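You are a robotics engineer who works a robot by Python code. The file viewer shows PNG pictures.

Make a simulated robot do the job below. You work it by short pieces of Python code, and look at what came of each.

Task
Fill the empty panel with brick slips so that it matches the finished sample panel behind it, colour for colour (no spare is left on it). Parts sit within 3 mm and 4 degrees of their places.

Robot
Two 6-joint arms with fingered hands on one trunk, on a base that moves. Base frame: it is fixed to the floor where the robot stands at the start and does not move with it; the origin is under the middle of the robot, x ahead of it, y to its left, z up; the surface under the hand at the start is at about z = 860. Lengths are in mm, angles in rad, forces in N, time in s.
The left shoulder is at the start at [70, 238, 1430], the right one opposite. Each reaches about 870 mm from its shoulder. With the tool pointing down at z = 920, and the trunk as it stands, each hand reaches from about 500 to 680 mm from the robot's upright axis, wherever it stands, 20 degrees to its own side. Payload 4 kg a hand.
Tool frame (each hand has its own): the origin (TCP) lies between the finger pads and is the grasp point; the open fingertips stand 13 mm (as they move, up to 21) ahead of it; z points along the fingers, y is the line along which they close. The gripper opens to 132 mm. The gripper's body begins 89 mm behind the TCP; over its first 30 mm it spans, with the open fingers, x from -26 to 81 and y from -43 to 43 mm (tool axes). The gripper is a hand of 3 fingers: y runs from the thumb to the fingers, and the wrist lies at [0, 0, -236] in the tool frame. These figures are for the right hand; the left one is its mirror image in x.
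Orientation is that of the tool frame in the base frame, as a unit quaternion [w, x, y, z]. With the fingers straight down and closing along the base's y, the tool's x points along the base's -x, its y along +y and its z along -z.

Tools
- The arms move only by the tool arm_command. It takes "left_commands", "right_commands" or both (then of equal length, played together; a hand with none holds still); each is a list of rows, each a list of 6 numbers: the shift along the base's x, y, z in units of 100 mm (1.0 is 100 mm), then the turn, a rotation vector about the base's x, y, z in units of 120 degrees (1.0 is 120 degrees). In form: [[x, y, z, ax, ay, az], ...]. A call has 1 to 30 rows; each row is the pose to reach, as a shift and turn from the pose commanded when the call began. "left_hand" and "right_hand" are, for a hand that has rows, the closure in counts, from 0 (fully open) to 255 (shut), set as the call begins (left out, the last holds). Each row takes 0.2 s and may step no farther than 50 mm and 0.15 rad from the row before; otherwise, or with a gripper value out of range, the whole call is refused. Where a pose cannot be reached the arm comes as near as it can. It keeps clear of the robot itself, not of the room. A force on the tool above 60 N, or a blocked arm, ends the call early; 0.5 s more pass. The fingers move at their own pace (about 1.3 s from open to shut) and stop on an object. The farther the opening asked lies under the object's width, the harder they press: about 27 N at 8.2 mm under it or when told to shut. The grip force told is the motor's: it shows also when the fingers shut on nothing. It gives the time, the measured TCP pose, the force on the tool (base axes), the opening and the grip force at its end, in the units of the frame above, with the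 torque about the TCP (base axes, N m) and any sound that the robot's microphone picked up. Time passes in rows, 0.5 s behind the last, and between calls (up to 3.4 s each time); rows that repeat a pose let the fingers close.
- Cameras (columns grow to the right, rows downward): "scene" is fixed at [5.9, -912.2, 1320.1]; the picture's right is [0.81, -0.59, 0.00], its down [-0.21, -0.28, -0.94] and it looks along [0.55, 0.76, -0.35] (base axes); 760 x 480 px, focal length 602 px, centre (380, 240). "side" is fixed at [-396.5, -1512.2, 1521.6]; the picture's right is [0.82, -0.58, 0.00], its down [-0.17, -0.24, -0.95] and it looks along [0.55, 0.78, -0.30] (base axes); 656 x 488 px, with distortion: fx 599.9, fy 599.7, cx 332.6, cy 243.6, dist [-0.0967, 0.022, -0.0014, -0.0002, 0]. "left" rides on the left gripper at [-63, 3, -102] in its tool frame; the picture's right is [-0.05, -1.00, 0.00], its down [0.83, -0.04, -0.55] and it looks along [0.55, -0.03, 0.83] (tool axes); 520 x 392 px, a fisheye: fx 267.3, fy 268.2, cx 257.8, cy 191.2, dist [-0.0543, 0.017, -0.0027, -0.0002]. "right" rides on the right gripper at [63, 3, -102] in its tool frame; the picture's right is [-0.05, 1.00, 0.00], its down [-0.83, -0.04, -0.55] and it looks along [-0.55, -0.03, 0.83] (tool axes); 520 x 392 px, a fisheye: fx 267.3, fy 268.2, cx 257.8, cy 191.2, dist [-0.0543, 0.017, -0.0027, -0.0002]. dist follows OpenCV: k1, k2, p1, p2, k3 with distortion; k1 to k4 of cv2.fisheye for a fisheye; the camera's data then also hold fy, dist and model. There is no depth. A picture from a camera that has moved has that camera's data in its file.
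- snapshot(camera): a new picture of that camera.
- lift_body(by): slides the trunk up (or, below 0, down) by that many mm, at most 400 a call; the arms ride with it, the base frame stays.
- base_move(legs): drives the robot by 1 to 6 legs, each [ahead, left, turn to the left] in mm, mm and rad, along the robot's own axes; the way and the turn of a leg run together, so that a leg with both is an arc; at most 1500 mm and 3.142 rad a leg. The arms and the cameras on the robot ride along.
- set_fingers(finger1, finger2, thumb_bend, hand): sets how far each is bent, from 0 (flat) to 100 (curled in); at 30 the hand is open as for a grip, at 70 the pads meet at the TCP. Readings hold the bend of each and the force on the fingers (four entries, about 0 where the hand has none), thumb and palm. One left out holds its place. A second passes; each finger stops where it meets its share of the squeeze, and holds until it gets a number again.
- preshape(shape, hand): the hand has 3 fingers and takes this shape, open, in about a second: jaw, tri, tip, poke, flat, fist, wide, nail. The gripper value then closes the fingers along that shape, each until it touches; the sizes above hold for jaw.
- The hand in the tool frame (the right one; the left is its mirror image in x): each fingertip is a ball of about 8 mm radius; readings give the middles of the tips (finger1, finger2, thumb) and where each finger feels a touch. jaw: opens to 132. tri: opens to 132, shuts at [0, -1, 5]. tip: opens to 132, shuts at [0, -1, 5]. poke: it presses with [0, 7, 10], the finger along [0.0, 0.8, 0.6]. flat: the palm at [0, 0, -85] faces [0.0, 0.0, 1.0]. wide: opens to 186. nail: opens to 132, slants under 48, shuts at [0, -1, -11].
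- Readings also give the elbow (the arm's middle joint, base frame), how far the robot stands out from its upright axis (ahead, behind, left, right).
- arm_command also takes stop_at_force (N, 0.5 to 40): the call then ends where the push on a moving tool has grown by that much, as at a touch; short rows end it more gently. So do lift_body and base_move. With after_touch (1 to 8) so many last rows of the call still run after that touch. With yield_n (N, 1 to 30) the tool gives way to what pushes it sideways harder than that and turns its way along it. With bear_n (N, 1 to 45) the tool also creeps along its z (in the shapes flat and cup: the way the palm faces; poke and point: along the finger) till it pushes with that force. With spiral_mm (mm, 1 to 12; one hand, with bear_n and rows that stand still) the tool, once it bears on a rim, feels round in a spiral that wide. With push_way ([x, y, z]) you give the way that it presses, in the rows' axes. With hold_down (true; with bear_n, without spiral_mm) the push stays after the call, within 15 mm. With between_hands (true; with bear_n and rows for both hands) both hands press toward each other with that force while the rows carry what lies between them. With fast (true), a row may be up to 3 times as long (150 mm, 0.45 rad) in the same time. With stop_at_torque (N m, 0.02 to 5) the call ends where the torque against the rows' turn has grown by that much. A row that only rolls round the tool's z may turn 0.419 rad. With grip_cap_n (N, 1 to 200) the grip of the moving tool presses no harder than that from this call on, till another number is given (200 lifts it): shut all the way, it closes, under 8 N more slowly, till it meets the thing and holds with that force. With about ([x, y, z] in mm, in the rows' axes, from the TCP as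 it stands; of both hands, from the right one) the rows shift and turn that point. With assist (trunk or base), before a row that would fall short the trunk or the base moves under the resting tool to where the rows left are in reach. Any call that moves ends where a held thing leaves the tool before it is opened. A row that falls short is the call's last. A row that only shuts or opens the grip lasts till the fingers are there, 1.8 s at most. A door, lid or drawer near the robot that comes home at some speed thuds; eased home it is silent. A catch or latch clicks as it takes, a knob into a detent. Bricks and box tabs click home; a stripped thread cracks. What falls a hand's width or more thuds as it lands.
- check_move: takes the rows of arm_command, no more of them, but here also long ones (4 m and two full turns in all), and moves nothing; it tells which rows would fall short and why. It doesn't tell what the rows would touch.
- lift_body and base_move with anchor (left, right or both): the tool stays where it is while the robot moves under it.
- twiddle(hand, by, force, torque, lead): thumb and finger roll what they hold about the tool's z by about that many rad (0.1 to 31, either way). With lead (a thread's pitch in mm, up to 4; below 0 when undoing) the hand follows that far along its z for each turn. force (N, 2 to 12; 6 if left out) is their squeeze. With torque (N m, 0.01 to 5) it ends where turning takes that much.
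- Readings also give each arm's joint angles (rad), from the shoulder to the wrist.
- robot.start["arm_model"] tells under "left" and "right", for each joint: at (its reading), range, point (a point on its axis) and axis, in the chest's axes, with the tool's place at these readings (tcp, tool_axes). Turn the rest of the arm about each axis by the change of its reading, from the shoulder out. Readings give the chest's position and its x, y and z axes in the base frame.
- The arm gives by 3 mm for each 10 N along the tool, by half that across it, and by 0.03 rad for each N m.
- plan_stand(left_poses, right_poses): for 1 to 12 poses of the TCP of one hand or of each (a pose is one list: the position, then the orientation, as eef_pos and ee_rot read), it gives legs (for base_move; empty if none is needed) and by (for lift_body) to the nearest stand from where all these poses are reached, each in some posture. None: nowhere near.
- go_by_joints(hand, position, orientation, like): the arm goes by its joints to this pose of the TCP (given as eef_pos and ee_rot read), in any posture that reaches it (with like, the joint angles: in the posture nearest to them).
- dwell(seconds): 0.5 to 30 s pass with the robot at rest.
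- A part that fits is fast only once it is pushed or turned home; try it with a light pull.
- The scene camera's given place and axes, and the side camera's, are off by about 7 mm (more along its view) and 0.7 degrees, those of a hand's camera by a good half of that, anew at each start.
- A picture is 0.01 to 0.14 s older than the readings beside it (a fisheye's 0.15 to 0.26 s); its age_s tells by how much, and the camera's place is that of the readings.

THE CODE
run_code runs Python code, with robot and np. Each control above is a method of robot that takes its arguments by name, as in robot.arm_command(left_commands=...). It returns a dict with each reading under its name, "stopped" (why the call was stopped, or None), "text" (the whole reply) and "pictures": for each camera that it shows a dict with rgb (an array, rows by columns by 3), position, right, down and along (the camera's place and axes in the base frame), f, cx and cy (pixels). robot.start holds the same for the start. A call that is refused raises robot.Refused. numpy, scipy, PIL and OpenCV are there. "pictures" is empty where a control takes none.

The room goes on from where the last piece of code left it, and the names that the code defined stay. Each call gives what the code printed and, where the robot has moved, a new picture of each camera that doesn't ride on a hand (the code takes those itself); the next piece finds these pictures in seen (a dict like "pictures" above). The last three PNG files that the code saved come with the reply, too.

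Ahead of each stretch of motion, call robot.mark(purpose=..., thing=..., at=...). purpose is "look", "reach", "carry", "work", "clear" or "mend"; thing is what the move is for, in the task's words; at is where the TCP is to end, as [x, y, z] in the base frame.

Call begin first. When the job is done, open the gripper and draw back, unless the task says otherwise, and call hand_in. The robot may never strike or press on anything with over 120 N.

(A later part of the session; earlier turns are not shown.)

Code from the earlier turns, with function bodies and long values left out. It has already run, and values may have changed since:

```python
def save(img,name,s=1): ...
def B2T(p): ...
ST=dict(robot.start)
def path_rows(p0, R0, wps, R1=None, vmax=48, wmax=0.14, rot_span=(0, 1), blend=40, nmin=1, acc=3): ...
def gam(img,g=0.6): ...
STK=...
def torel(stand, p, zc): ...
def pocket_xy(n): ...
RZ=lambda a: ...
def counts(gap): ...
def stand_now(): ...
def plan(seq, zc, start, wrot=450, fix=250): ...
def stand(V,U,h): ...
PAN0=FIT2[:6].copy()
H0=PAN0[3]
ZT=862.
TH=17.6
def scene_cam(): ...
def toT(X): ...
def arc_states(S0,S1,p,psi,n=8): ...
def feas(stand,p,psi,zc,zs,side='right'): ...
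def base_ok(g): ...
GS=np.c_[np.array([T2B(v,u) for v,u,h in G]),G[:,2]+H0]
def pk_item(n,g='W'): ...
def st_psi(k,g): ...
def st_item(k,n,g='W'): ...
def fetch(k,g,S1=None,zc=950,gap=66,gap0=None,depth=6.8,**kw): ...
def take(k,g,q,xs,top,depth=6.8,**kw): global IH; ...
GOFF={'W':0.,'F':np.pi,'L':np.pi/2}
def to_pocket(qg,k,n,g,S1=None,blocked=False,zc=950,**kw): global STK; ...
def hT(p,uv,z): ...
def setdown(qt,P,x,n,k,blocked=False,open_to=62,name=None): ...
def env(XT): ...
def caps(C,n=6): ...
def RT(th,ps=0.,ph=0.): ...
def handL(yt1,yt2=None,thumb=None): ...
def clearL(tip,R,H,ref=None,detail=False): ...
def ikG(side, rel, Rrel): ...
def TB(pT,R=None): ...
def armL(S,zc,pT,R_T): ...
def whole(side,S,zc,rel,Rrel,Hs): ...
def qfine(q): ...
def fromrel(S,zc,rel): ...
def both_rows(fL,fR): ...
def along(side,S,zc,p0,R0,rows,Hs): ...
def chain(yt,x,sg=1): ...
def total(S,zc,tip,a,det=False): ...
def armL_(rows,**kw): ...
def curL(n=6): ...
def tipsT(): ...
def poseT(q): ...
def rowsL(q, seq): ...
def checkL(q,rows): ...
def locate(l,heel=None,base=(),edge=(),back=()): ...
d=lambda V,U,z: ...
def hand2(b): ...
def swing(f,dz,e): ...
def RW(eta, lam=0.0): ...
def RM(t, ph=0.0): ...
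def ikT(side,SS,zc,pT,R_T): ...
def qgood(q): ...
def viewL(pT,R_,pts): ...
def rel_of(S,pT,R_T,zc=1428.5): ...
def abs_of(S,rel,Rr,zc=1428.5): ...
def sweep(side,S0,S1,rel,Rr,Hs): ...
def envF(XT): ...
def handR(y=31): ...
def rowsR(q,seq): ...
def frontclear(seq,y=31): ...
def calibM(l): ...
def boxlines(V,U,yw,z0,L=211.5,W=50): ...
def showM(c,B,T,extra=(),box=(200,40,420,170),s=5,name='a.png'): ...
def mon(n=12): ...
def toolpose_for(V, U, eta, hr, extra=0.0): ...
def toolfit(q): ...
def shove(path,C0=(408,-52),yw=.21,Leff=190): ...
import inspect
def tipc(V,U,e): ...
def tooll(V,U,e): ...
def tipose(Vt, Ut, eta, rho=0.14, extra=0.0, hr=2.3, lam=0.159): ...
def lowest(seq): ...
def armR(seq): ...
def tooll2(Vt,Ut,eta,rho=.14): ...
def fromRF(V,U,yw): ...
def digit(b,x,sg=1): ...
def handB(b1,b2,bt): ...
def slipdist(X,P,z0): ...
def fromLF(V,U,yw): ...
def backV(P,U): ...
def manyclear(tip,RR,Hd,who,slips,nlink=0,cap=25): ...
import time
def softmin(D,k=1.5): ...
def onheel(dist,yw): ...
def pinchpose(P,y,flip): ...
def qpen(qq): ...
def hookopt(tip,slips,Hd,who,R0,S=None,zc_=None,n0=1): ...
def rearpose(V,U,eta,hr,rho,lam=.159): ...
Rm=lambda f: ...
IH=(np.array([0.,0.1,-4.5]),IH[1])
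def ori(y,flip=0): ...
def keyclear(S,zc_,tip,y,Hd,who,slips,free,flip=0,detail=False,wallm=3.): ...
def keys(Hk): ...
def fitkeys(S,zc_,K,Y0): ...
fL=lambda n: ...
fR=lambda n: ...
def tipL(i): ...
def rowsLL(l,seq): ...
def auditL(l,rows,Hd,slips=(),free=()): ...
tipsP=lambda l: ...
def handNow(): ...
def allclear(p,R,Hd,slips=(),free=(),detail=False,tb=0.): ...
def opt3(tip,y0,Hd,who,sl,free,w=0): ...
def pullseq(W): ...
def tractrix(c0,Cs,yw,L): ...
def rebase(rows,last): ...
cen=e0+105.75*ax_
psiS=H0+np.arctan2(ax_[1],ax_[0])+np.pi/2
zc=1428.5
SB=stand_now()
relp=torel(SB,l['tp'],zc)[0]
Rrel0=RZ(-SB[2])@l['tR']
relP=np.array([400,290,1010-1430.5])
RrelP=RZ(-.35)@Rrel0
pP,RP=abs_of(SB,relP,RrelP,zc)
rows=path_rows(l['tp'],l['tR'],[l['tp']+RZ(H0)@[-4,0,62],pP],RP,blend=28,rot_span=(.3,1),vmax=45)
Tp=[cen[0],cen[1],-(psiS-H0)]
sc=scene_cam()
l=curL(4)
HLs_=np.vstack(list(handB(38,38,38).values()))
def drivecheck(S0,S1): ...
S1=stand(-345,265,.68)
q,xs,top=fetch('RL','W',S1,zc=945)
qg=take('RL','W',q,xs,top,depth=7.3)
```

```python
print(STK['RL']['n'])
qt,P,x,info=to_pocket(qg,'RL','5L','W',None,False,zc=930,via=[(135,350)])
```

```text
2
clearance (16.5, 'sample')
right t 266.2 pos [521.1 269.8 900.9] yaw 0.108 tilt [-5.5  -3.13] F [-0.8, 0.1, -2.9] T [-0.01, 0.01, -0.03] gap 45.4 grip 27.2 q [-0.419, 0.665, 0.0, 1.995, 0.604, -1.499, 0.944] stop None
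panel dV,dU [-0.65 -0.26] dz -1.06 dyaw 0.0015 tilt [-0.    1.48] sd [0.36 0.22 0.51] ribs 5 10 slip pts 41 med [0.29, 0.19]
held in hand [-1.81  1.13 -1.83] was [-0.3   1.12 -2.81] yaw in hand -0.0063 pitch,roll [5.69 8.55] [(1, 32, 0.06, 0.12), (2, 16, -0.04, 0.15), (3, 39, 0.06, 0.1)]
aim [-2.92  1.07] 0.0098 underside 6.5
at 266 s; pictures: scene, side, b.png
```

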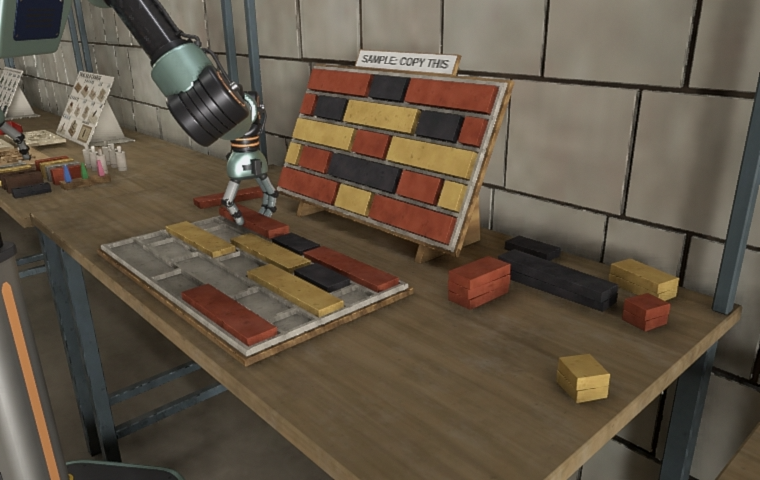

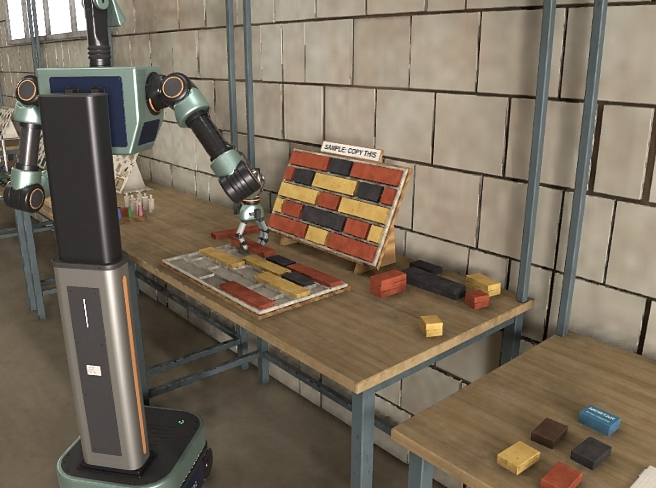

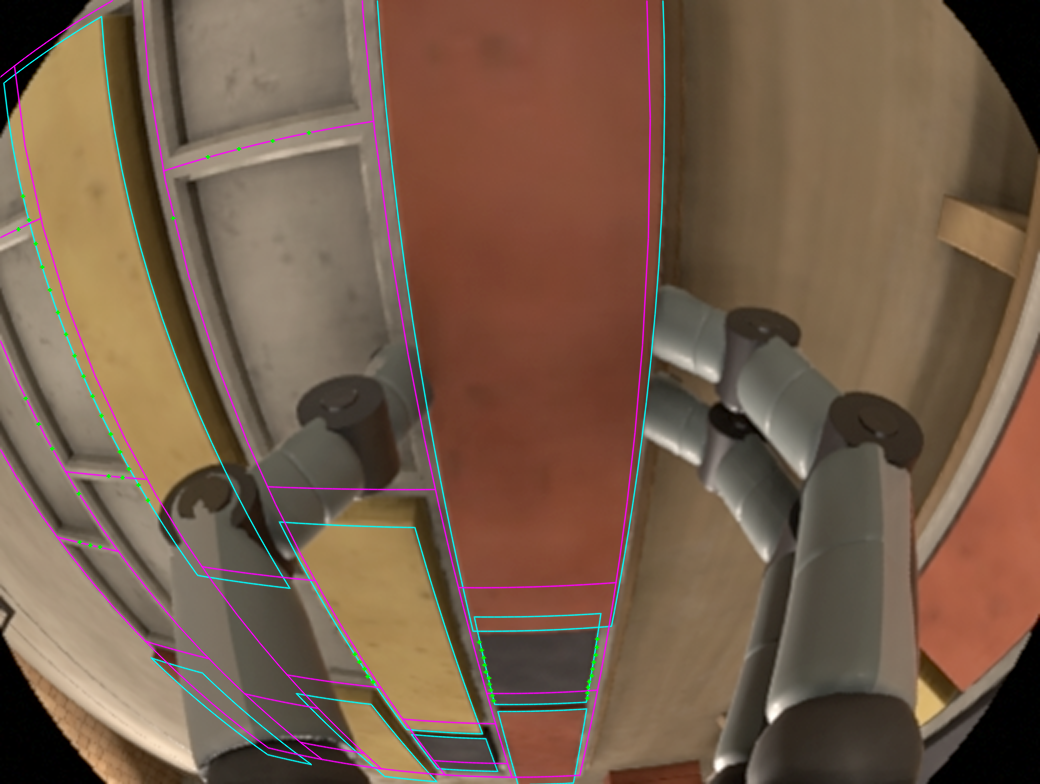

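```python
ok=setdown(qt,P,x,'5L','RL',blocked=False,open_to=64); print(ok)
```

```text
set: shift [-2.92  1.07] 0.0098 dz -8.5 underside then -2.0 over the ribs
right t 267.0 pos [518.3 271.5 893.9] yaw 0.115 tilt [-5.49 -3.15] F [-1.5, -0.4, 1.0] T [-0.08, -0.13, -0.01] gap 45.4 grip 27.4 q [-0.415, 0.632, 0.0, 1.983, 0.576, -1.501, 0.918] stop None
panel dV,dU [-0.26  0.18] dz 0.51 dyaw -0.0024 tilt [0.19 1.07] sd [0.45 0.28 0.52] ribs 4 10 slip pts 45 med [0.25, 0.13]
held in hand [-2.1   1.19 -1.88] was [-0.3   1.12 -2.81] yaw in hand -0.0066 pitch,roll [2.17 7.41] [(1, 32, 0.06, 0.1), (2, 16, -0.04, 0.12), (3, 39, 0.04, 0.08)]
left over [ 0.54 -0.34] -0.0014 underside -1.5
right t 268.6 pos [517.8 271.6 894.1] yaw 0.116 tilt [-6.98 -1.82] F [0.5, -0.3, -0.3] T [0.02, -0.03, -0.01] gap 63.9 grip 0.1 q [-0.415, 0.634, 0.0, 1.983, 0.578, -1.501, 0.918] stop None
panel dV,dU [-0.99 -0.45] dz 1.65 dyaw -0.0002 tilt [-0.37  0.81] sd [0.35 0.23 0.27] ribs 5 10 slip pts 98 med [0.23, 0.09]
laid 5L [-0.4  -1.14 -0.  ] -0.0015
  own fit dz 0.0 [-0.41 -1.1 ] [(1, 45, 0.0, 0.11), (2, 16, -0.02, 0.12), (3, 45, 0.01, 0.07)]
True
at 269 s; pictures: scene, side, a.png
```

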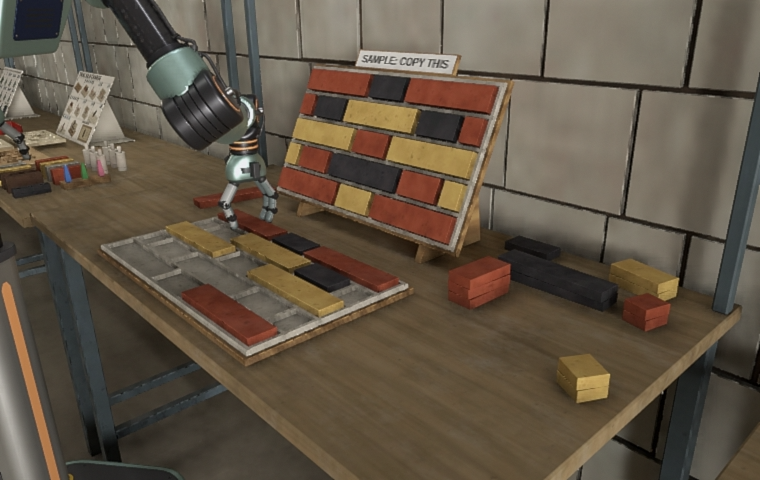

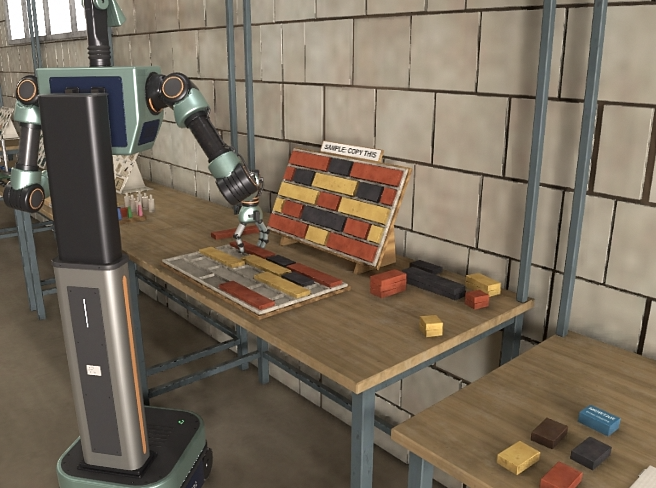

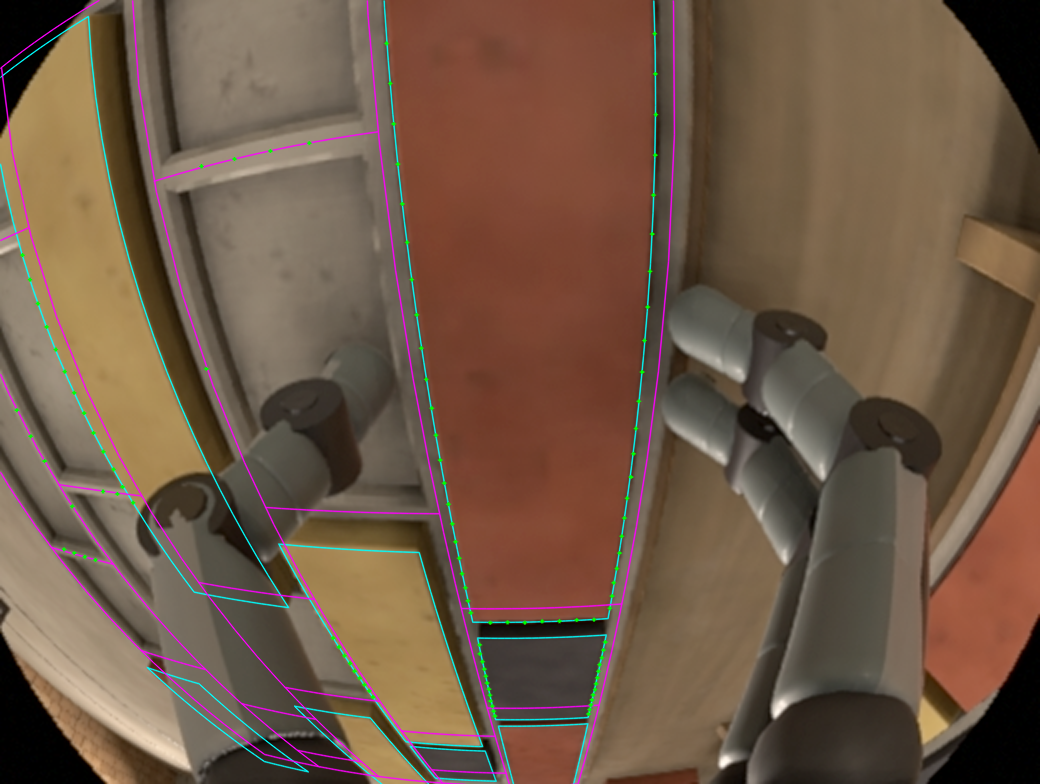

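```python
STK['RL']['c']=np.r_[xs[:2]+RZ(H0)[:2,:2]@[0,3.5],xs[2]+.04]
q,xs,top=fetch('RL','W',None,zc=930,via=[(140,340)],hand=66)
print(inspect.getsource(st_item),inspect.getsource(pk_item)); GG=np.c_[[B2T(s[:2]) for s in GS],GS[:,2]-H0]; print(GG.min(0),GG.max(0),len(GG))
print({k:(v['n'],B2T(v['c']).round(0),round(v['c'][2]-H0,2)) for k,v in STK.items()})
```

```text
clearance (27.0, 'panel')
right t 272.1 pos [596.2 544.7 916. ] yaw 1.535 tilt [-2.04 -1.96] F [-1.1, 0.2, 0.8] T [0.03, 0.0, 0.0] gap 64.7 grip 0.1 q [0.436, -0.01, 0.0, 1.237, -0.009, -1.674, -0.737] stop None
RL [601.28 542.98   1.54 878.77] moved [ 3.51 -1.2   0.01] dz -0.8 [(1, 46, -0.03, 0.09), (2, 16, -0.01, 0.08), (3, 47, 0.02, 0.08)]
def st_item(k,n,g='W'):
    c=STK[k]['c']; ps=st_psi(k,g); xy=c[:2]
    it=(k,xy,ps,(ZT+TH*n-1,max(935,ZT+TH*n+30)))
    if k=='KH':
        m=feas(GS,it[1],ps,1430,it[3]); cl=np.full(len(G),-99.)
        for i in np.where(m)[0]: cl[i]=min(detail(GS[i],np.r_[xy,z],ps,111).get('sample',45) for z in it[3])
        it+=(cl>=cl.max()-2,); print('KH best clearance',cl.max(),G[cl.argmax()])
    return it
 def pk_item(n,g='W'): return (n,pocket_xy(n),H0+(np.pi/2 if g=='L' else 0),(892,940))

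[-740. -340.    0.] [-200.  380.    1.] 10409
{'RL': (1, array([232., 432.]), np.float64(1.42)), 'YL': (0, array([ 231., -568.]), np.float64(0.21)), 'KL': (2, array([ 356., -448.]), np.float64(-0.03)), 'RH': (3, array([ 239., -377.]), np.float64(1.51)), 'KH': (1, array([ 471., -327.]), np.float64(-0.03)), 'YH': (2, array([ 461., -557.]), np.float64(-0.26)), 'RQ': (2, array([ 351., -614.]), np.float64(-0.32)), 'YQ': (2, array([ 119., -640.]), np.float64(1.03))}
at 272 s; pictures: scene, side, a.png
```

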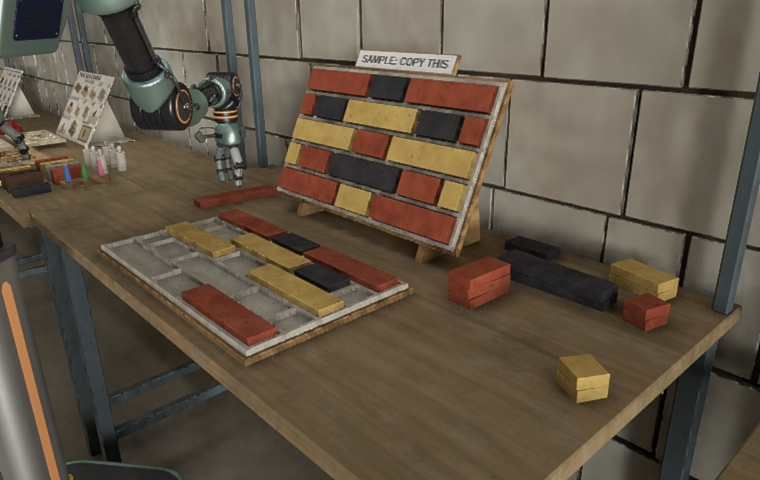

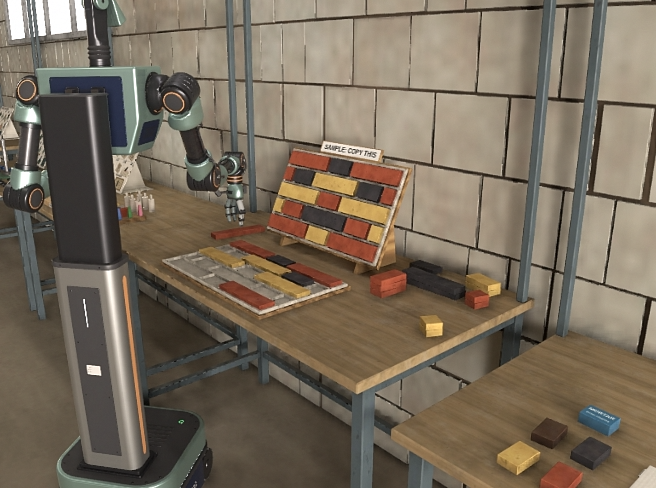

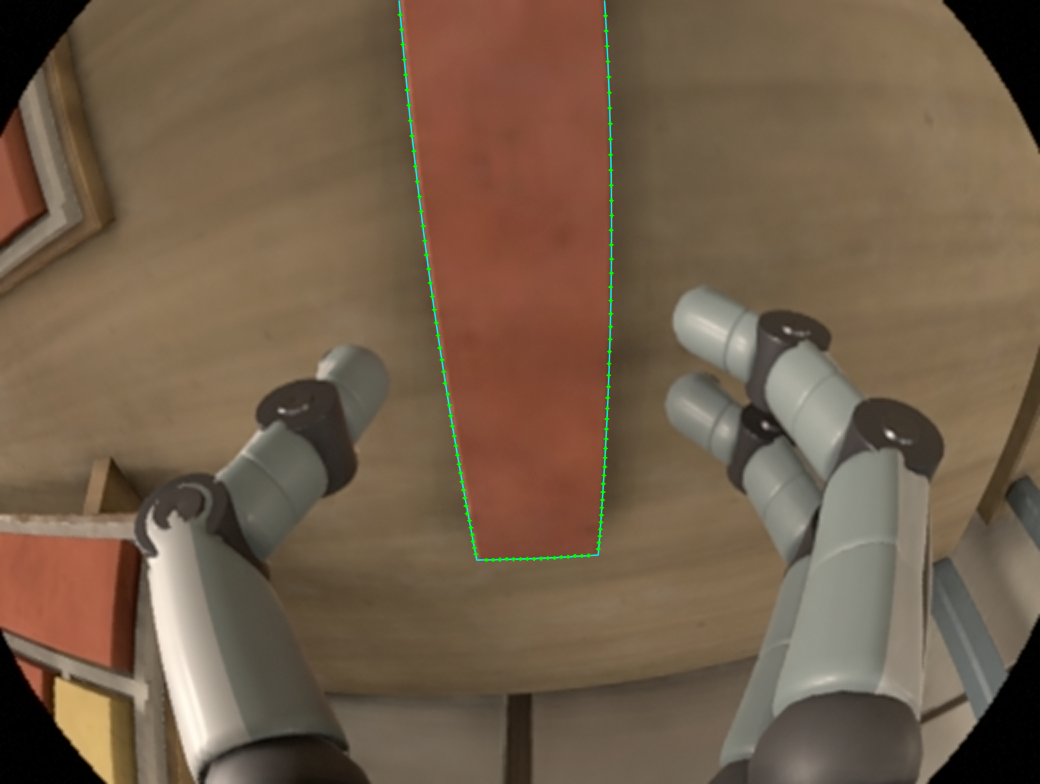

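```python
G=GG
its={}
def item(kind,*a):
    if (kind,)+a not in its: its[(kind,)+a]=st_item(*a) if kind=='s' else pk_item(*a)
    return its[(kind,)+a]
def mkseq(order):
    n={k:v['n'] for k,v in STK.items()}; s=[]
    for k,pk,gg in order:
        s+=[item('s',k,n[k],gg),item('p',pk,gg)]; n[k]-=1
    return s
orders={'a':[('RH','2L','W'),('RH','3C','W'),('RH','2R','W'),('KL','2C','W'),('KH','4L','W'),('YH','1C','W'),('RQ','4LL','W'),('RQ','4RR','W'),('YQ','2LL','W'),('YQ','2RR','W')],
        'b':[('RH','3C','W'),('RH','2R','W'),('RH','2L','W'),('YH','1C','W'),('KL','2C','W'),('KH','4L','W'),('RQ','4RR','W'),('RQ','4LL','W'),('YQ','2LL','W'),('YQ','2RR','W')]}
for nm,o in orders.items():
    t0=time.time(); sq=[item('p','1L','W')]+mkseq(o); out,tot=plan(sq,1430,stand_now())
    print(nm,round(tot),round(time.time()-t0)); print('  ',[(s[0],tuple(np.r_[B2T(a[:2]),a[2]-H0].round(2).tolist())) for s,a in zip(sq,out)])
```

```text
KH best clearance 9.0 [-280.  -280.     0.9]
a 8176 2
   [('1L', (-500.0, 160.0, 0.7)), ('RH', (-500.0, -120.0, 0.7)), ('2L', (-600.0, -100.0, 0.8)), ('RH', (-500.0, -200.0, 0.8)), ('3C', (-500.0, -200.0, 0.8)), ('RH', (-500.0, -200.0, 0.8)), ('2R', (-500.0, -200.0, 0.8)), ('KL', (-380.0, -280.0, 0.8)), ('2C', (-480.0, -160.0, 0.9)), ('KH', (-280.0, -220.0, 0.9)), ('4L', (-440.0, -140.0, 0.9)), ('YH', (-240.0, -240.0, 0.6)), ('1C', (-500.0, 20.0, 0.6)), ('RQ', (-340.0, -280.0, 0.6)), ('4LL', (-420.0, -140.0, 1.0)), ('RQ', (-320.0, -260.0, 0.5)), ('4RR', (-540.0, -240.0, 0.5)), ('YQ', (-540.0, -240.0, 0.5)), ('2LL', (-540.0, -140.0, 1.0)), ('YQ', (-540.0, -260.0, 0.5)), ('2RR', (-540.0, -260.0, 0.5))]
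b 8262 2
   [('1L', (-500.0, 80.0, 0.9)), ('RH', (-500.0, -300.0, 0.9)), ('3C', (-500.0, -300.0, 0.9)), ('RH', (-500.0, -300.0, 0.9)), ('2R', (-500.0, -300.0, 0.9)), ('RH', (-500.0, -300.0, 0.9)), ('2L', (-540.0, -240.0, 1.0)), ('YH', (-240.0, -240.0, 0.6)), ('1C', (-500.0, 20.0, 0.6)), ('KL', (-340.0, -120.0, 0.6)), ('2C', (-420.0, -80.0, 0.9)), ('KH', (-280.0, -220.0, 0.9)), ('4L', (-440.0, -140.0, 0.9)), ('RQ', (-300.0, -220.0, 0.5)), ('4RR', (-320.0, -200.0, 0.5)), ('RQ', (-300.0, -220.0, 0.5)), ('4LL', (-460.0, -100.0, 0.9)), ('YQ', (-500.0, -180.0, 0.4)), ('2LL', (-540.0, -140.0, 1.0)), ('YQ', (-540.0, -260.0, 0.5)), ('2RR', (-540.0, -260.0, 0.5))]
at 272 s; pictures: none, as the robot has not moved
```

```python
G3=np.array([(v,u,h) for v in np.arange(-700,-225,10) for u in np.arange(-420,200,10) for h in np.arange(.2,1.36,.05)]); G3=G3[base_ok(G3)]; GS3=np.c_[G3[:,:2]@RZ(H0)[:2,:2].T+PAN0[:2],G3[:,2]+H0]; print(len(G3))
M={}
for n in ['1L','2L','3C','2R','2C','4L','1C','4LL','4RR','2LL','2RR']: M[n]=feas(GS3,pocket_xy(n),H0,1428.5,(899,932))
for k_ in ['RH','KL','YH','RQ','YQ','KH']: M[k_]=feas(GS3,STK[k_]['c'],st_psi(k_,'W'),1428.5,(ZT+TH*{'RH':1,'KL':2,'YH':2,'RQ':1,'YQ':1,'KH':1}[k_]-3,940))
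def common(*ns):
    m=np.all([M[n] for n in ns],0); print(ns,m.sum(),(G3[m].mean(0).round(2),G3[m].min(0).round(2),G3[m].max(0).round(2)) if m.any() else ''); return m
for ns in [('RH','2L','3C','2R'),('RH','3C','2R'),('RH','2L'),('KL','2C'),('KH','4L'),('YH','1C'),('RQ','4RR'),('RQ','4LL'),('YQ','2RR'),('YQ','2LL'),('RH','3C','2R','KL'),('2C','2L','RH'),('1L','2L'),('4RR','YQ'),('4RR','YQ','2RR'),('4L','KL'),('4L','RH'),('4LL','KL')]: common(*ns)
```

```text
60984
('RH', '2L', '3C', '2R') 0 
('RH', '3C', '2R') 63 (array([-504.76, -348.57,    0.96]), array([-520. , -420. ,    0.8]), array([-480.  , -200.  ,    1.05]))
('RH', '2L') 0 
('KL', '2C') 0 
('KH', '4L') 0 
('YH', '1C') 0 
('RQ', '4RR') 0 
('RQ', '4LL') 0 
('YQ', '2RR') 20 (array([-548.5 , -309.  ,    0.56]), array([-600. , -420. ,    0.2]), array([-390. ,  -70. ,    0.7]))
('YQ', '2LL') 0 
('RH', '3C', '2R', 'KL') 0 
('2C', '2L', 'RH') 0 
('1L', '2L') 8067 (array([-601.25,  -32.87,    1.03]), array([-700.  , -360.  ,    0.35]), array([-420.  ,  190.  ,    1.35]))
('4RR', 'YQ') 330 (array([-520.94, -293.88,    0.47]), array([-600. , -420. ,    0.2]), array([-390. ,  -70. ,    0.7]))
('4RR', 'YQ', '2RR') 18 (array([-542.78, -297.22,    0.54]), array([-600. , -420. ,    0.2]), array([-390. ,  -70. ,    0.7]))
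('4L', 'KL') 0 
('4L', 'RH') 0 
('4LL', 'KL') 0
at 272 s; pictures: none, as the robot has not moved
```

```python
S1=stand(-510,160,.7); print(feas(S1,pocket_xy('1L'),H0,zc,(892,935))); assert drivecheck(stand_now(),S1)
qg=take('RL','W',q,xs,top,depth=7.3)
assert ST['right_grasp_force']>20 and abs(IH[0][0])<4
qt,P,x,info=to_pocket(qg,'RL','1L','W',S1,False,zc=928,via=[(135,360)])
```

```text
[ True]
base ok True left {}
grasp shift [  4.75  -1.98 -39.  ] 0.010
right t 273.3 pos [600.7 543.4 877. ] yaw 1.541 tilt [-2.03 -1.97] F [0.2, 0.0, 0.6] T [-0.01, -0.01, -0.01] gap 64.7 grip 0.1 q [0.452, 0.0, 0.0, 1.094, 0.0, -1.546, -0.747] stop None
right t 274.5 pos [600.7 543.5 876.5] yaw 1.541 tilt [-2.    0.03] F [-0.7, -0.7, -0.1] T [0.03, 0.02, -0.01] gap 45.5 grip 26.6 q [0.45, 0.0, 0.0, 1.094, 0.0, -1.545, -0.747] stop None
in hand [-0.69  0.51 -1.64] yaw 0.0026 [(1, 33, -0.0, 0.08), (2, 16, 0.02, 0.1), (3, 40, -0.0, 0.06)] tips [[12.3, 30.9, 4.7], [-12.8, 31.1, 5.4], [0.0, -29.7, 3.1]] [12.6, 12.2, 0.1, 0.0, 24.7, 0.0]
clearance (18.1, 'sample') share before the drive 1
right t 278.0 pos [424.3 362.8 928.3] yaw 0.095 tilt [0. 0.] F [-0.4, -0.5, -4.2] T [0.03, 0.01, 0.03] gap 45.7 grip 27.0 q [-0.36, 0.005, 0.0, 2.175, 0.005, -1.813, 0.703] stop None
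drive [-195.84   22.63    0.01] aim [-110.16  193.71    0.81] got [-104.2, 199.4, 0.806] t 279.7 stop None
right t 281.4 pos [267.7 242.7 904.1] yaw 0.108 tilt [0. 0.] F [-0.2, -0.1, -3.9] T [-0.01, -0.01, -0.02] gap 45.7 grip 26.4 q [-0.389, -0.012, 0.0, 2.119, -0.01, -1.73, 0.691] stop None
panel dV,dU [1.34 0.51] dz 0.56 dyaw -0.0020 tilt [-0.19  0.17] sd [0.41 0.36 0.6 ] ribs 3 4 slip pts 17 med [0.23, 0.11]
held in hand [-1.78  0.39 -0.82] was [-0.69  0.51 -1.64] yaw in hand 0.0027 pitch,roll [-0.47  0.83] [(1, 34, -0.0, 0.08), (2, 16, -0.04, 0.08), (3, 39, -0.0, 0.08)]
aim [4.74 3.1 ] -0.0034 underside 6.9
at 281 s; pictures: scene, side, a.png, b.png
```

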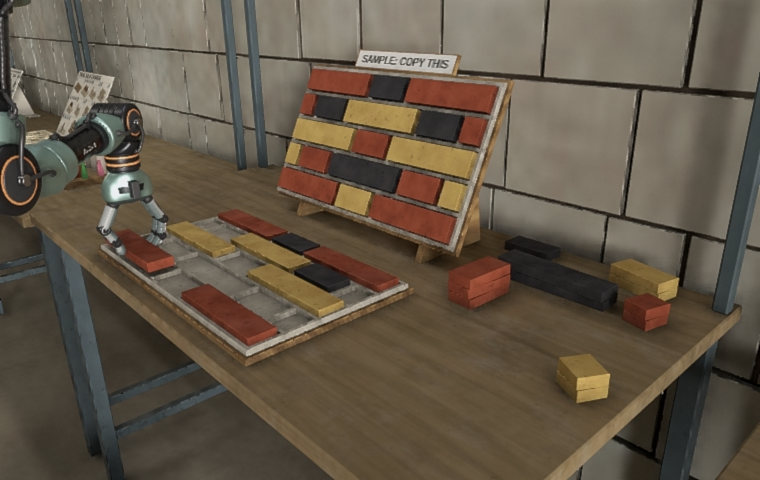

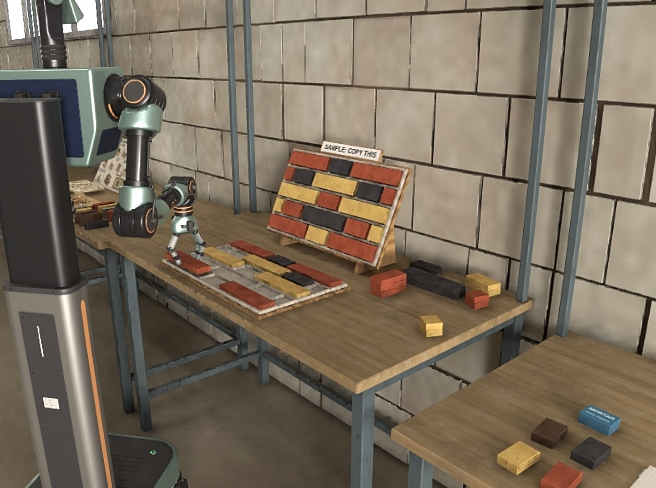

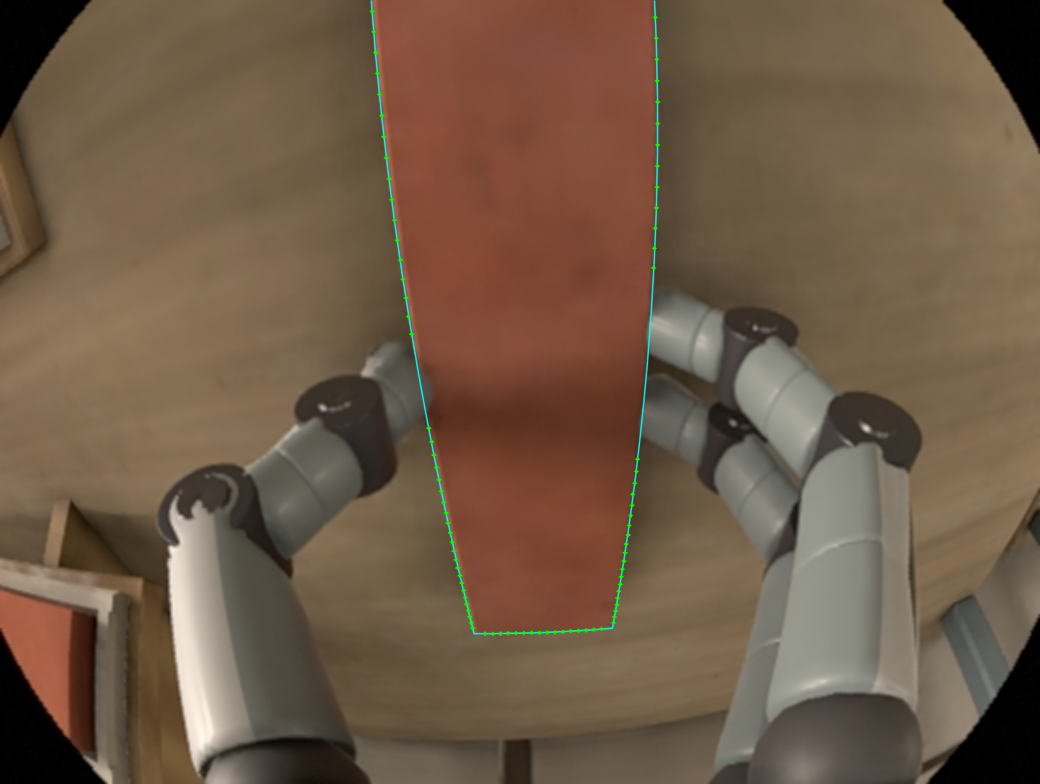

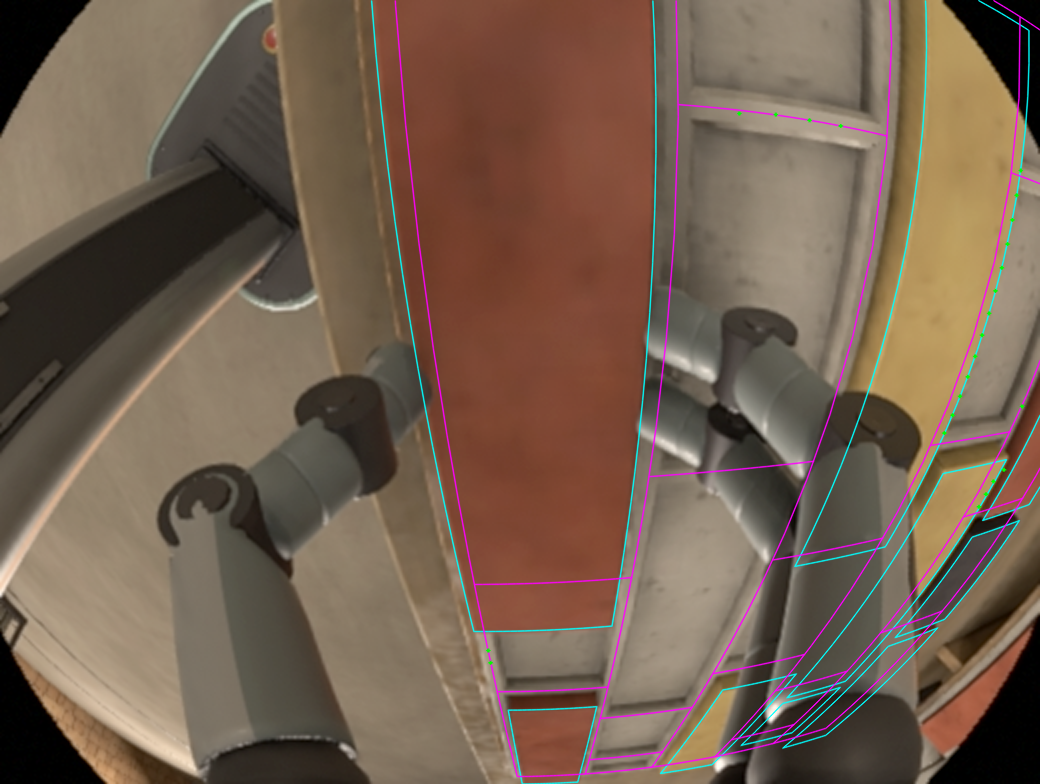

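```python
ok=setdown(qt,P,x,'1L','RL',blocked=False,open_to=64); print(ok)
```

```text
set: shift [4.74 3.1 ] -0.0034 dz -9.9 underside then -3.1 over the ribs
right t 282.8 pos [272.8 245.9 895. ] yaw 0.108 tilt [-1.34 -1.49] F [-2.2, 0.4, -2.6] T [0.0, 0.0, 0.01] gap 45.7 grip 27.3 q [-0.374, 0.0, 0.0, 2.077, 0.0, -1.705, 0.696] stop None
panel dV,dU [1.43 0.33] dz 0.74 dyaw 0.0017 tilt [ 0.37 -0.18] sd [0.36 0.34 0.57] ribs 4 3 slip pts 14 med [0.51, 0.13]
held in hand [-1.34  0.37 -0.89] was [-0.69  0.51 -1.64] yaw in hand 0.0023 pitch,roll [-1.38  1.29] [(1, 33, 0.01, 0.06), (2, 16, -0.01, 0.08), (3, 40, -0.01, 0.05)]
left over [-1.12 -0.72] 0.0006 underside -2.4
right t 283.9 pos [272.6 245.8 895.3] yaw 0.105 tilt [-1.49  1.34] F [0.8, 0.8, -1.0] T [0.02, 0.01, 0.04] gap 63.2 grip 0.1 q [-0.374, 0.0, 0.0, 2.079, 0.0, -1.703, 0.696] stop None
panel dV,dU [0.71 0.35] dz 1.50 dyaw -0.0003 tilt [-0.64 -0.73] sd [0.31 0.28 0.27] ribs 6 2 slip pts 64 med [0.24, 0.11]
laid 1L [0.33 0.19 0.  ] 0.0006
  own fit dz 0.1 [0.32 0.4 ] [(1, 44, 0.01, 0.09), (2, 16, 0.0, 0.07), (3, 45, 0.01, 0.09)]
True
at 284 s; pictures: scene, side, a.png
```

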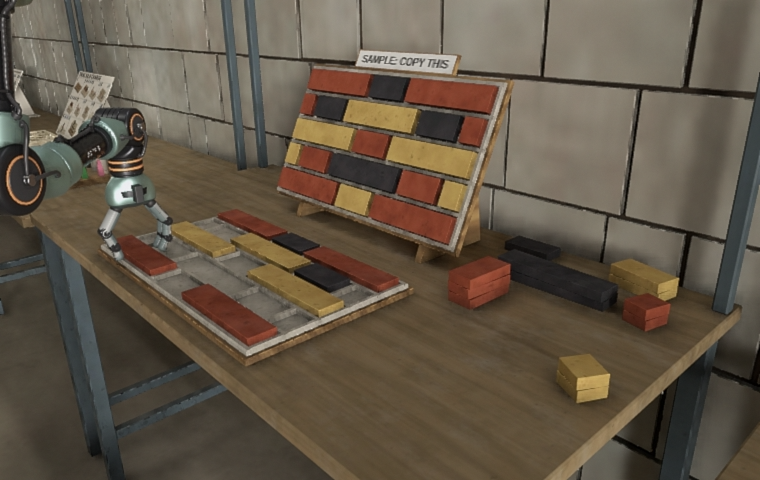

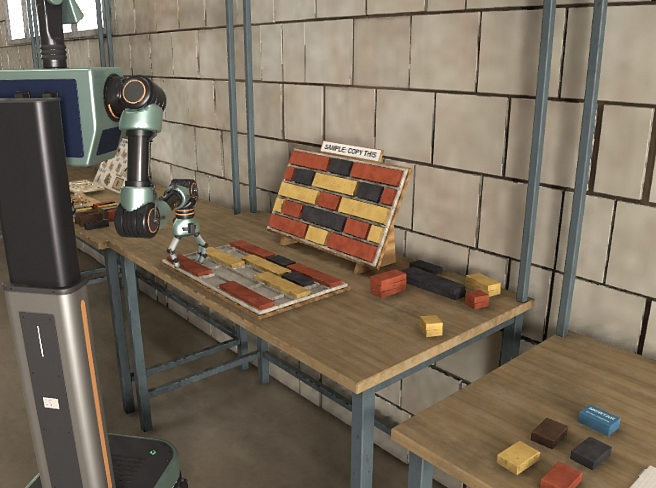

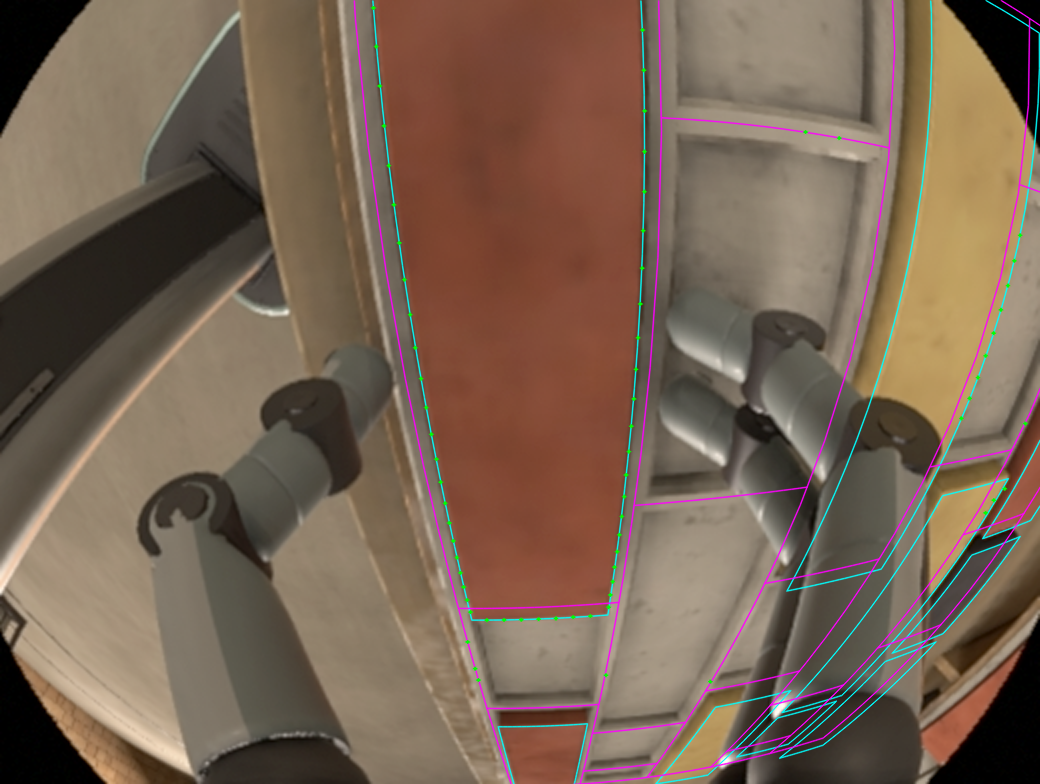

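```python
def rfeas(p,psi,zs):
    m=feas(GS3,p,psi,1428.5,zs)
    for dx in ([6,0,0],[-6,0,0],[0,6,0],[0,-6,0],[0,0,.02],[0,0,-.02]):
        i=np.where(m)[0]; m[i]=feas(GS3[i]+dx,p,psi,1428.5,zs)
    return m&(G3[:,1]>=-330)&(G3[:,2]<=1.06)
RM_={}
def smask(k,n,gg='W'):
    if (k,n,gg) not in RM_: RM_[k,n,gg]=rfeas(STK[k]['c'],st_psi(k,gg),(ZT+TH*n-3,max(935,ZT+TH*n+34)))
    return RM_[k,n,gg]
def pmask(n,gg='W'):
    if (n,gg) not in RM_: RM_[n,gg]=rfeas(pocket_xy(n),H0+GOFF[gg],(899,928))
    return RM_[n,gg]
def plan3(ms,start,wrot=450,fix=250):
    S=[np.array([start])]; C=[np.zeros(1)]; B=[None]; sub=(np.round(G3[:,0]/10)%2==0)&(np.round(G3[:,1]/10)%2==0)
    for m in ms:
        cand=GS3[m&sub] if (m&sub).sum()>25 else GS3[m]
        dd=np.linalg.norm(S[-1][:,None,:2]-cand[None,:,:2],axis=2)+wrot*abs(S[-1][:,None,2]-cand[None,:,2])
        dd=dd+fix*(dd>1)+C[-1][:,None]; B.append(dd.argmin(0)); C.append(dd.min(0)); S.append(cand)
    i=C[-1].argmin(); tot=C[-1][i]; out=[]
    for k in range(len(ms),0,-1): out.append(S[k][i]); i=B[k][i]
    return [tuple(np.r_[B2T(a[:2]),a[2]-H0].round(2).tolist()) for a in out[::-1]],round(tot)
kh=np.all(np.abs(G3-[-270,-280,.7])<[1,1,.01],axis=1)
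ms=[('RH3',smask('RH',3)),('2L',pmask('2L')),('RH2',smask('RH',2)),('3C',pmask('3C')),('RH1',smask('RH',1)),('2R',pmask('2R')),('KL',smask('KL',2)),('2C',pmask('2C')),('KH',kh),('4L',pmask('4L')),('YH',smask('YH',2)),('1C',pmask('1C')),('RQ2',smask('RQ',2)),('4LL',pmask('4LL')),('RQ1',smask('RQ',1)),('4RR',pmask('4RR')),('YQ2',smask('YQ',2)),('2RR',pmask('2RR')),('YQ1',smask('YQ',1)),('2LL',pmask('2LL'))]
print([(n,int(m.sum())) for n,m in ms])
out,tot=plan3([m for n,m in ms if m.any()],stand_now()); print(tot,list(zip([n for n,m in ms if m.any()],out)))
```

```text
[('RH3', 5797), ('2L', 6041), ('RH2', 5728), ('3C', 11904), ('RH1', 5272), ('2R', 10251), ('KL', 2128), ('2C', 9733), ('KH', 1), ('4L', 7691), ('YH', 20), ('1C', 6619), ('RQ2', 604), ('4LL', 5054), ('RQ1', 477), ('4RR', 11485), ('YQ2', 1099), ('2RR', 8991), ('YQ1', 966), ('2LL', 4156)]
8336 [('RH3', (-500.0, -160.0, 0.7)), ('2L', (-580.0, -160.0, 0.9)), ('RH2', (-520.0, -280.0, 0.9)), ('3C', (-520.0, -280.0, 0.9)), ('RH1', (-500.0, -280.0, 0.8)), ('2R', (-500.0, -280.0, 0.8)), ('KL', (-380.0, -240.0, 0.75)), ('2C', (-520.0, -140.0, 0.8)), ('KH', (-270.0, -280.0, 0.7)), ('4L', (-400.0, -260.0, 1.05)), ('YH', (-250.0, -280.0, 0.65)), ('1C', (-540.0, -20.0, 0.65)), ('RQ2', (-320.0, -280.0, 0.55)), ('4LL', (-400.0, -160.0, 1.05)), ('RQ1', (-260.0, -180.0, 0.35)), ('4RR', (-400.0, -80.0, 0.2)), ('YQ2', (-400.0, -80.0, 0.2)), ('2RR', (-400.0, -80.0, 0.2)), ('YQ1', (-400.0, -100.0, 0.2)), ('2LL', (-540.0, -40.0, 0.95))]
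at 284 s; pictures: none, as the robot has not moved
```

```python
S1=stand(-500,-160,.72); assert feas(S1,STK['RH']['c'],st_psi('RH','W'),zc,(910,953))[0] and drivecheck(stand_now(),S1); print(st_psi('RH','W'),STK['RH'])
q,xs,top=fetch('RH','W',S1,zc=952,hand=66)
```

```text
base ok True left {}
1.6227758823070593 {'k': 'H', 'n': 3, 's': [(400, 320), (577, 253), (678, 290), (497, 360)], 'r': [(772, 742), (745, 882), (668, 890), (682, 748)], 'b': [(495, 492), (397, 450)], 'c': array([ 692.88, -259.44,    1.62])}
clearance (15.0, 'sample') share before the drive 1
right t 287.7 pos [650.3  42.7 950.6] yaw 1.607 tilt [-3.96 -2.07] F [0.6, -0.4, -0.3] T [0.01, 0.01, 0.01] gap 64.6 grip 0.1 q [0.239, 0.918, 0.0, 0.991, 0.892, -1.45, -1.257] stop None
drive [-203.99 -247.36    0.02] aim [ -65.54 -123.32    0.83] got [-65.8, -121.1, 0.812] t 290.5 stop None
RH [ 692.15 -257.16    1.62  916.29] moved [-0.73  2.28  0.  ] dz 1.5 [(0, 16, -0.23, 0.23), (1, 33, 0.1, 0.11), (2, 16, -0.16, 0.16), (3, 33, 0.1, 0.11)]
at 290 s; pictures: scene, side, a.png
```

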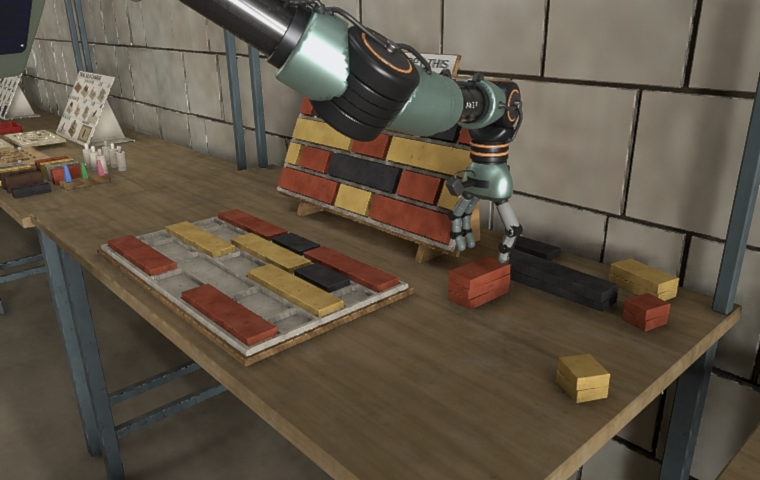

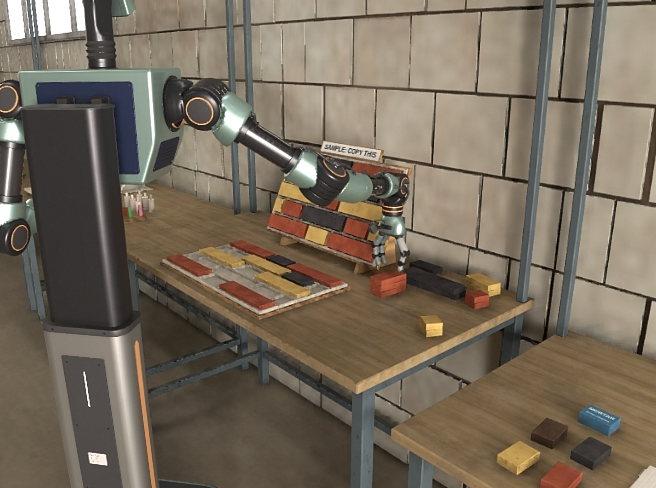

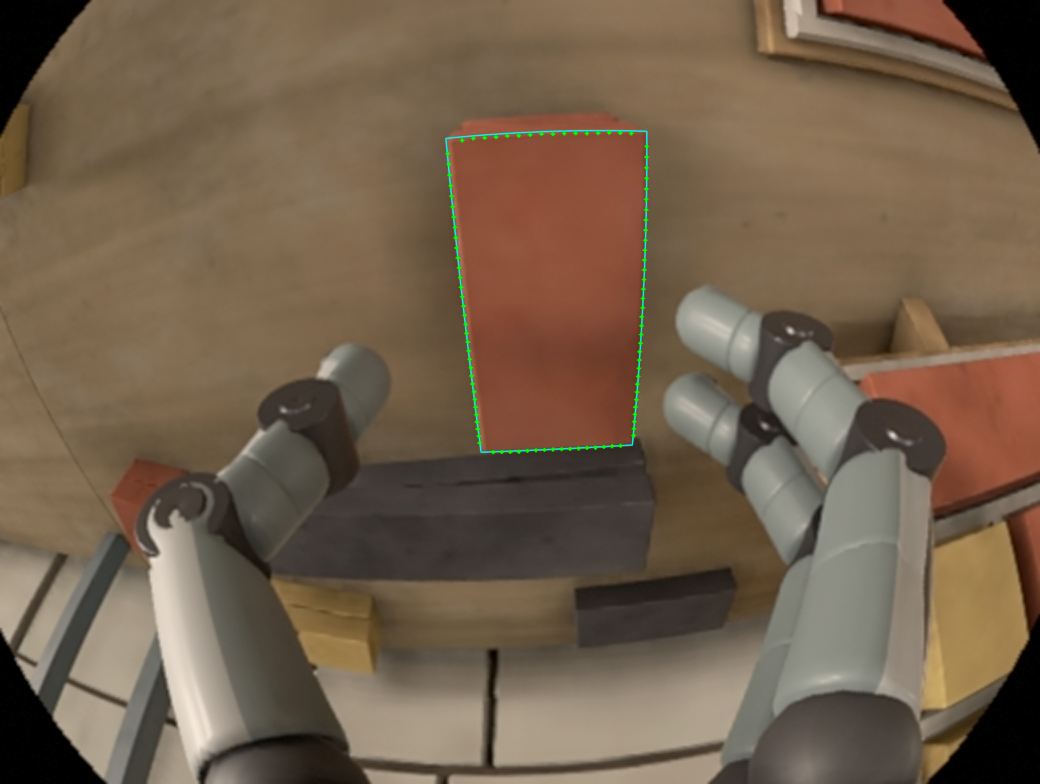

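```python
S1=stand(-580,-155,.9); assert feas(S1,pocket_xy('2L'),H0,zc,(899,940))[0] and drivecheck(stand_now(),S1)
STK['RH']['c']=xs[:3].copy()
qg=take('RH','W',q,xs,top,depth=7.5)
assert ST['right_grasp_force']>20 and abs(IH[0][0])<4 and IH[0][2]<-1.2
qt,P,x,info=to_pocket(qg,'RH','2L','W',S1,True,zc=936,via=[(170,-350,945)],lift=945)
```

```text
base ok True left {}
grasp shift [ -0.75   6.93 -37.69] 0.006
right t 292.3 pos [ 690.9 -257.6  915.3] yaw 1.625 tilt [-5.94 -2.16] F [-0.6, 0.7, 0.1] T [-0.04, 0.01, 0.02] gap 64.6 grip 0.0 q [0.291, 0.838, 0.0, 0.88, 0.808, -1.388, -1.312] stop None
right t 293.4 pos [ 690.5 -255.9  913.5] yaw 1.627 tilt [-7.88 -4.22] F [-1.2, 0.3, 0.2] T [-0.03, -0.01, -0.01] gap 46.3 grip 26.7 q [0.291, 0.836, 0.0, 0.878, 0.81, -1.386, -1.312] stop None
in hand [-1.59  0.43 -1.77] yaw -0.0098 [(0, 16, -0.25, 0.25), (1, 18, 0.37, 0.37), (2, 16, -0.31, 0.31), (3, 25, 0.15, 0.15)] tips [[12.8, 31.5, 3.1], [-12.1, 31.2, 4.8], [-0.2, -29.5, 3.3]] [11.6, 11.6, 0.0, 0.0, 23.5, 0.1]
clearance (27.0, 'panel') share before the drive 1
right t 298.2 pos [476.6 156.4 936. ] yaw -0.091 tilt [-2.7   2.96] F [0.1, -1.2, -1.4] T [0.03, -0.01, 0.0] gap 46.2 grip 27.2 q [0.515, -0.068, 0.0, 1.176, -0.056, -1.688, 0.934] stop None
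drive [-53.81  59.43   0.2 ] aim [-145.61 -127.02    1.01] got [-142.9, -126.2, 1.013] t 299.9 stop None
right t 301.0 pos [333.2 252.6 908.5] yaw 0.108 tilt [-2.98  2.67] F [0.0, 0.2, -1.4] T [-0.02, -0.02, -0.02] gap 46.0 grip 27.0 q [0.522, -0.063, 0.0, 1.079, -0.051, -1.597, 0.937] stop None
panel dV,dU [-0.44 -0.4 ] dz 1.76 dyaw -0.0009 tilt [-0.12 -0.16] sd [0.34 0.26 0.28] ribs 9 4 slip pts 45 med [0.25, 0.12]
held in hand [-2.15  0.17 -0.59] was [-1.59  0.43 -1.77] yaw in hand -0.0086 pitch,roll [-7.47  0.49] [(0, 16, -0.16, 0.16), (1, 18, 0.26, 0.26), (2, 16, -0.17, 0.23), (3, 25, 0.12, 0.14)]
aim [-0.64 -0.44] 0.0096 underside 10.3
at 301 s; pictures: scene, side, a.png, b.png
```

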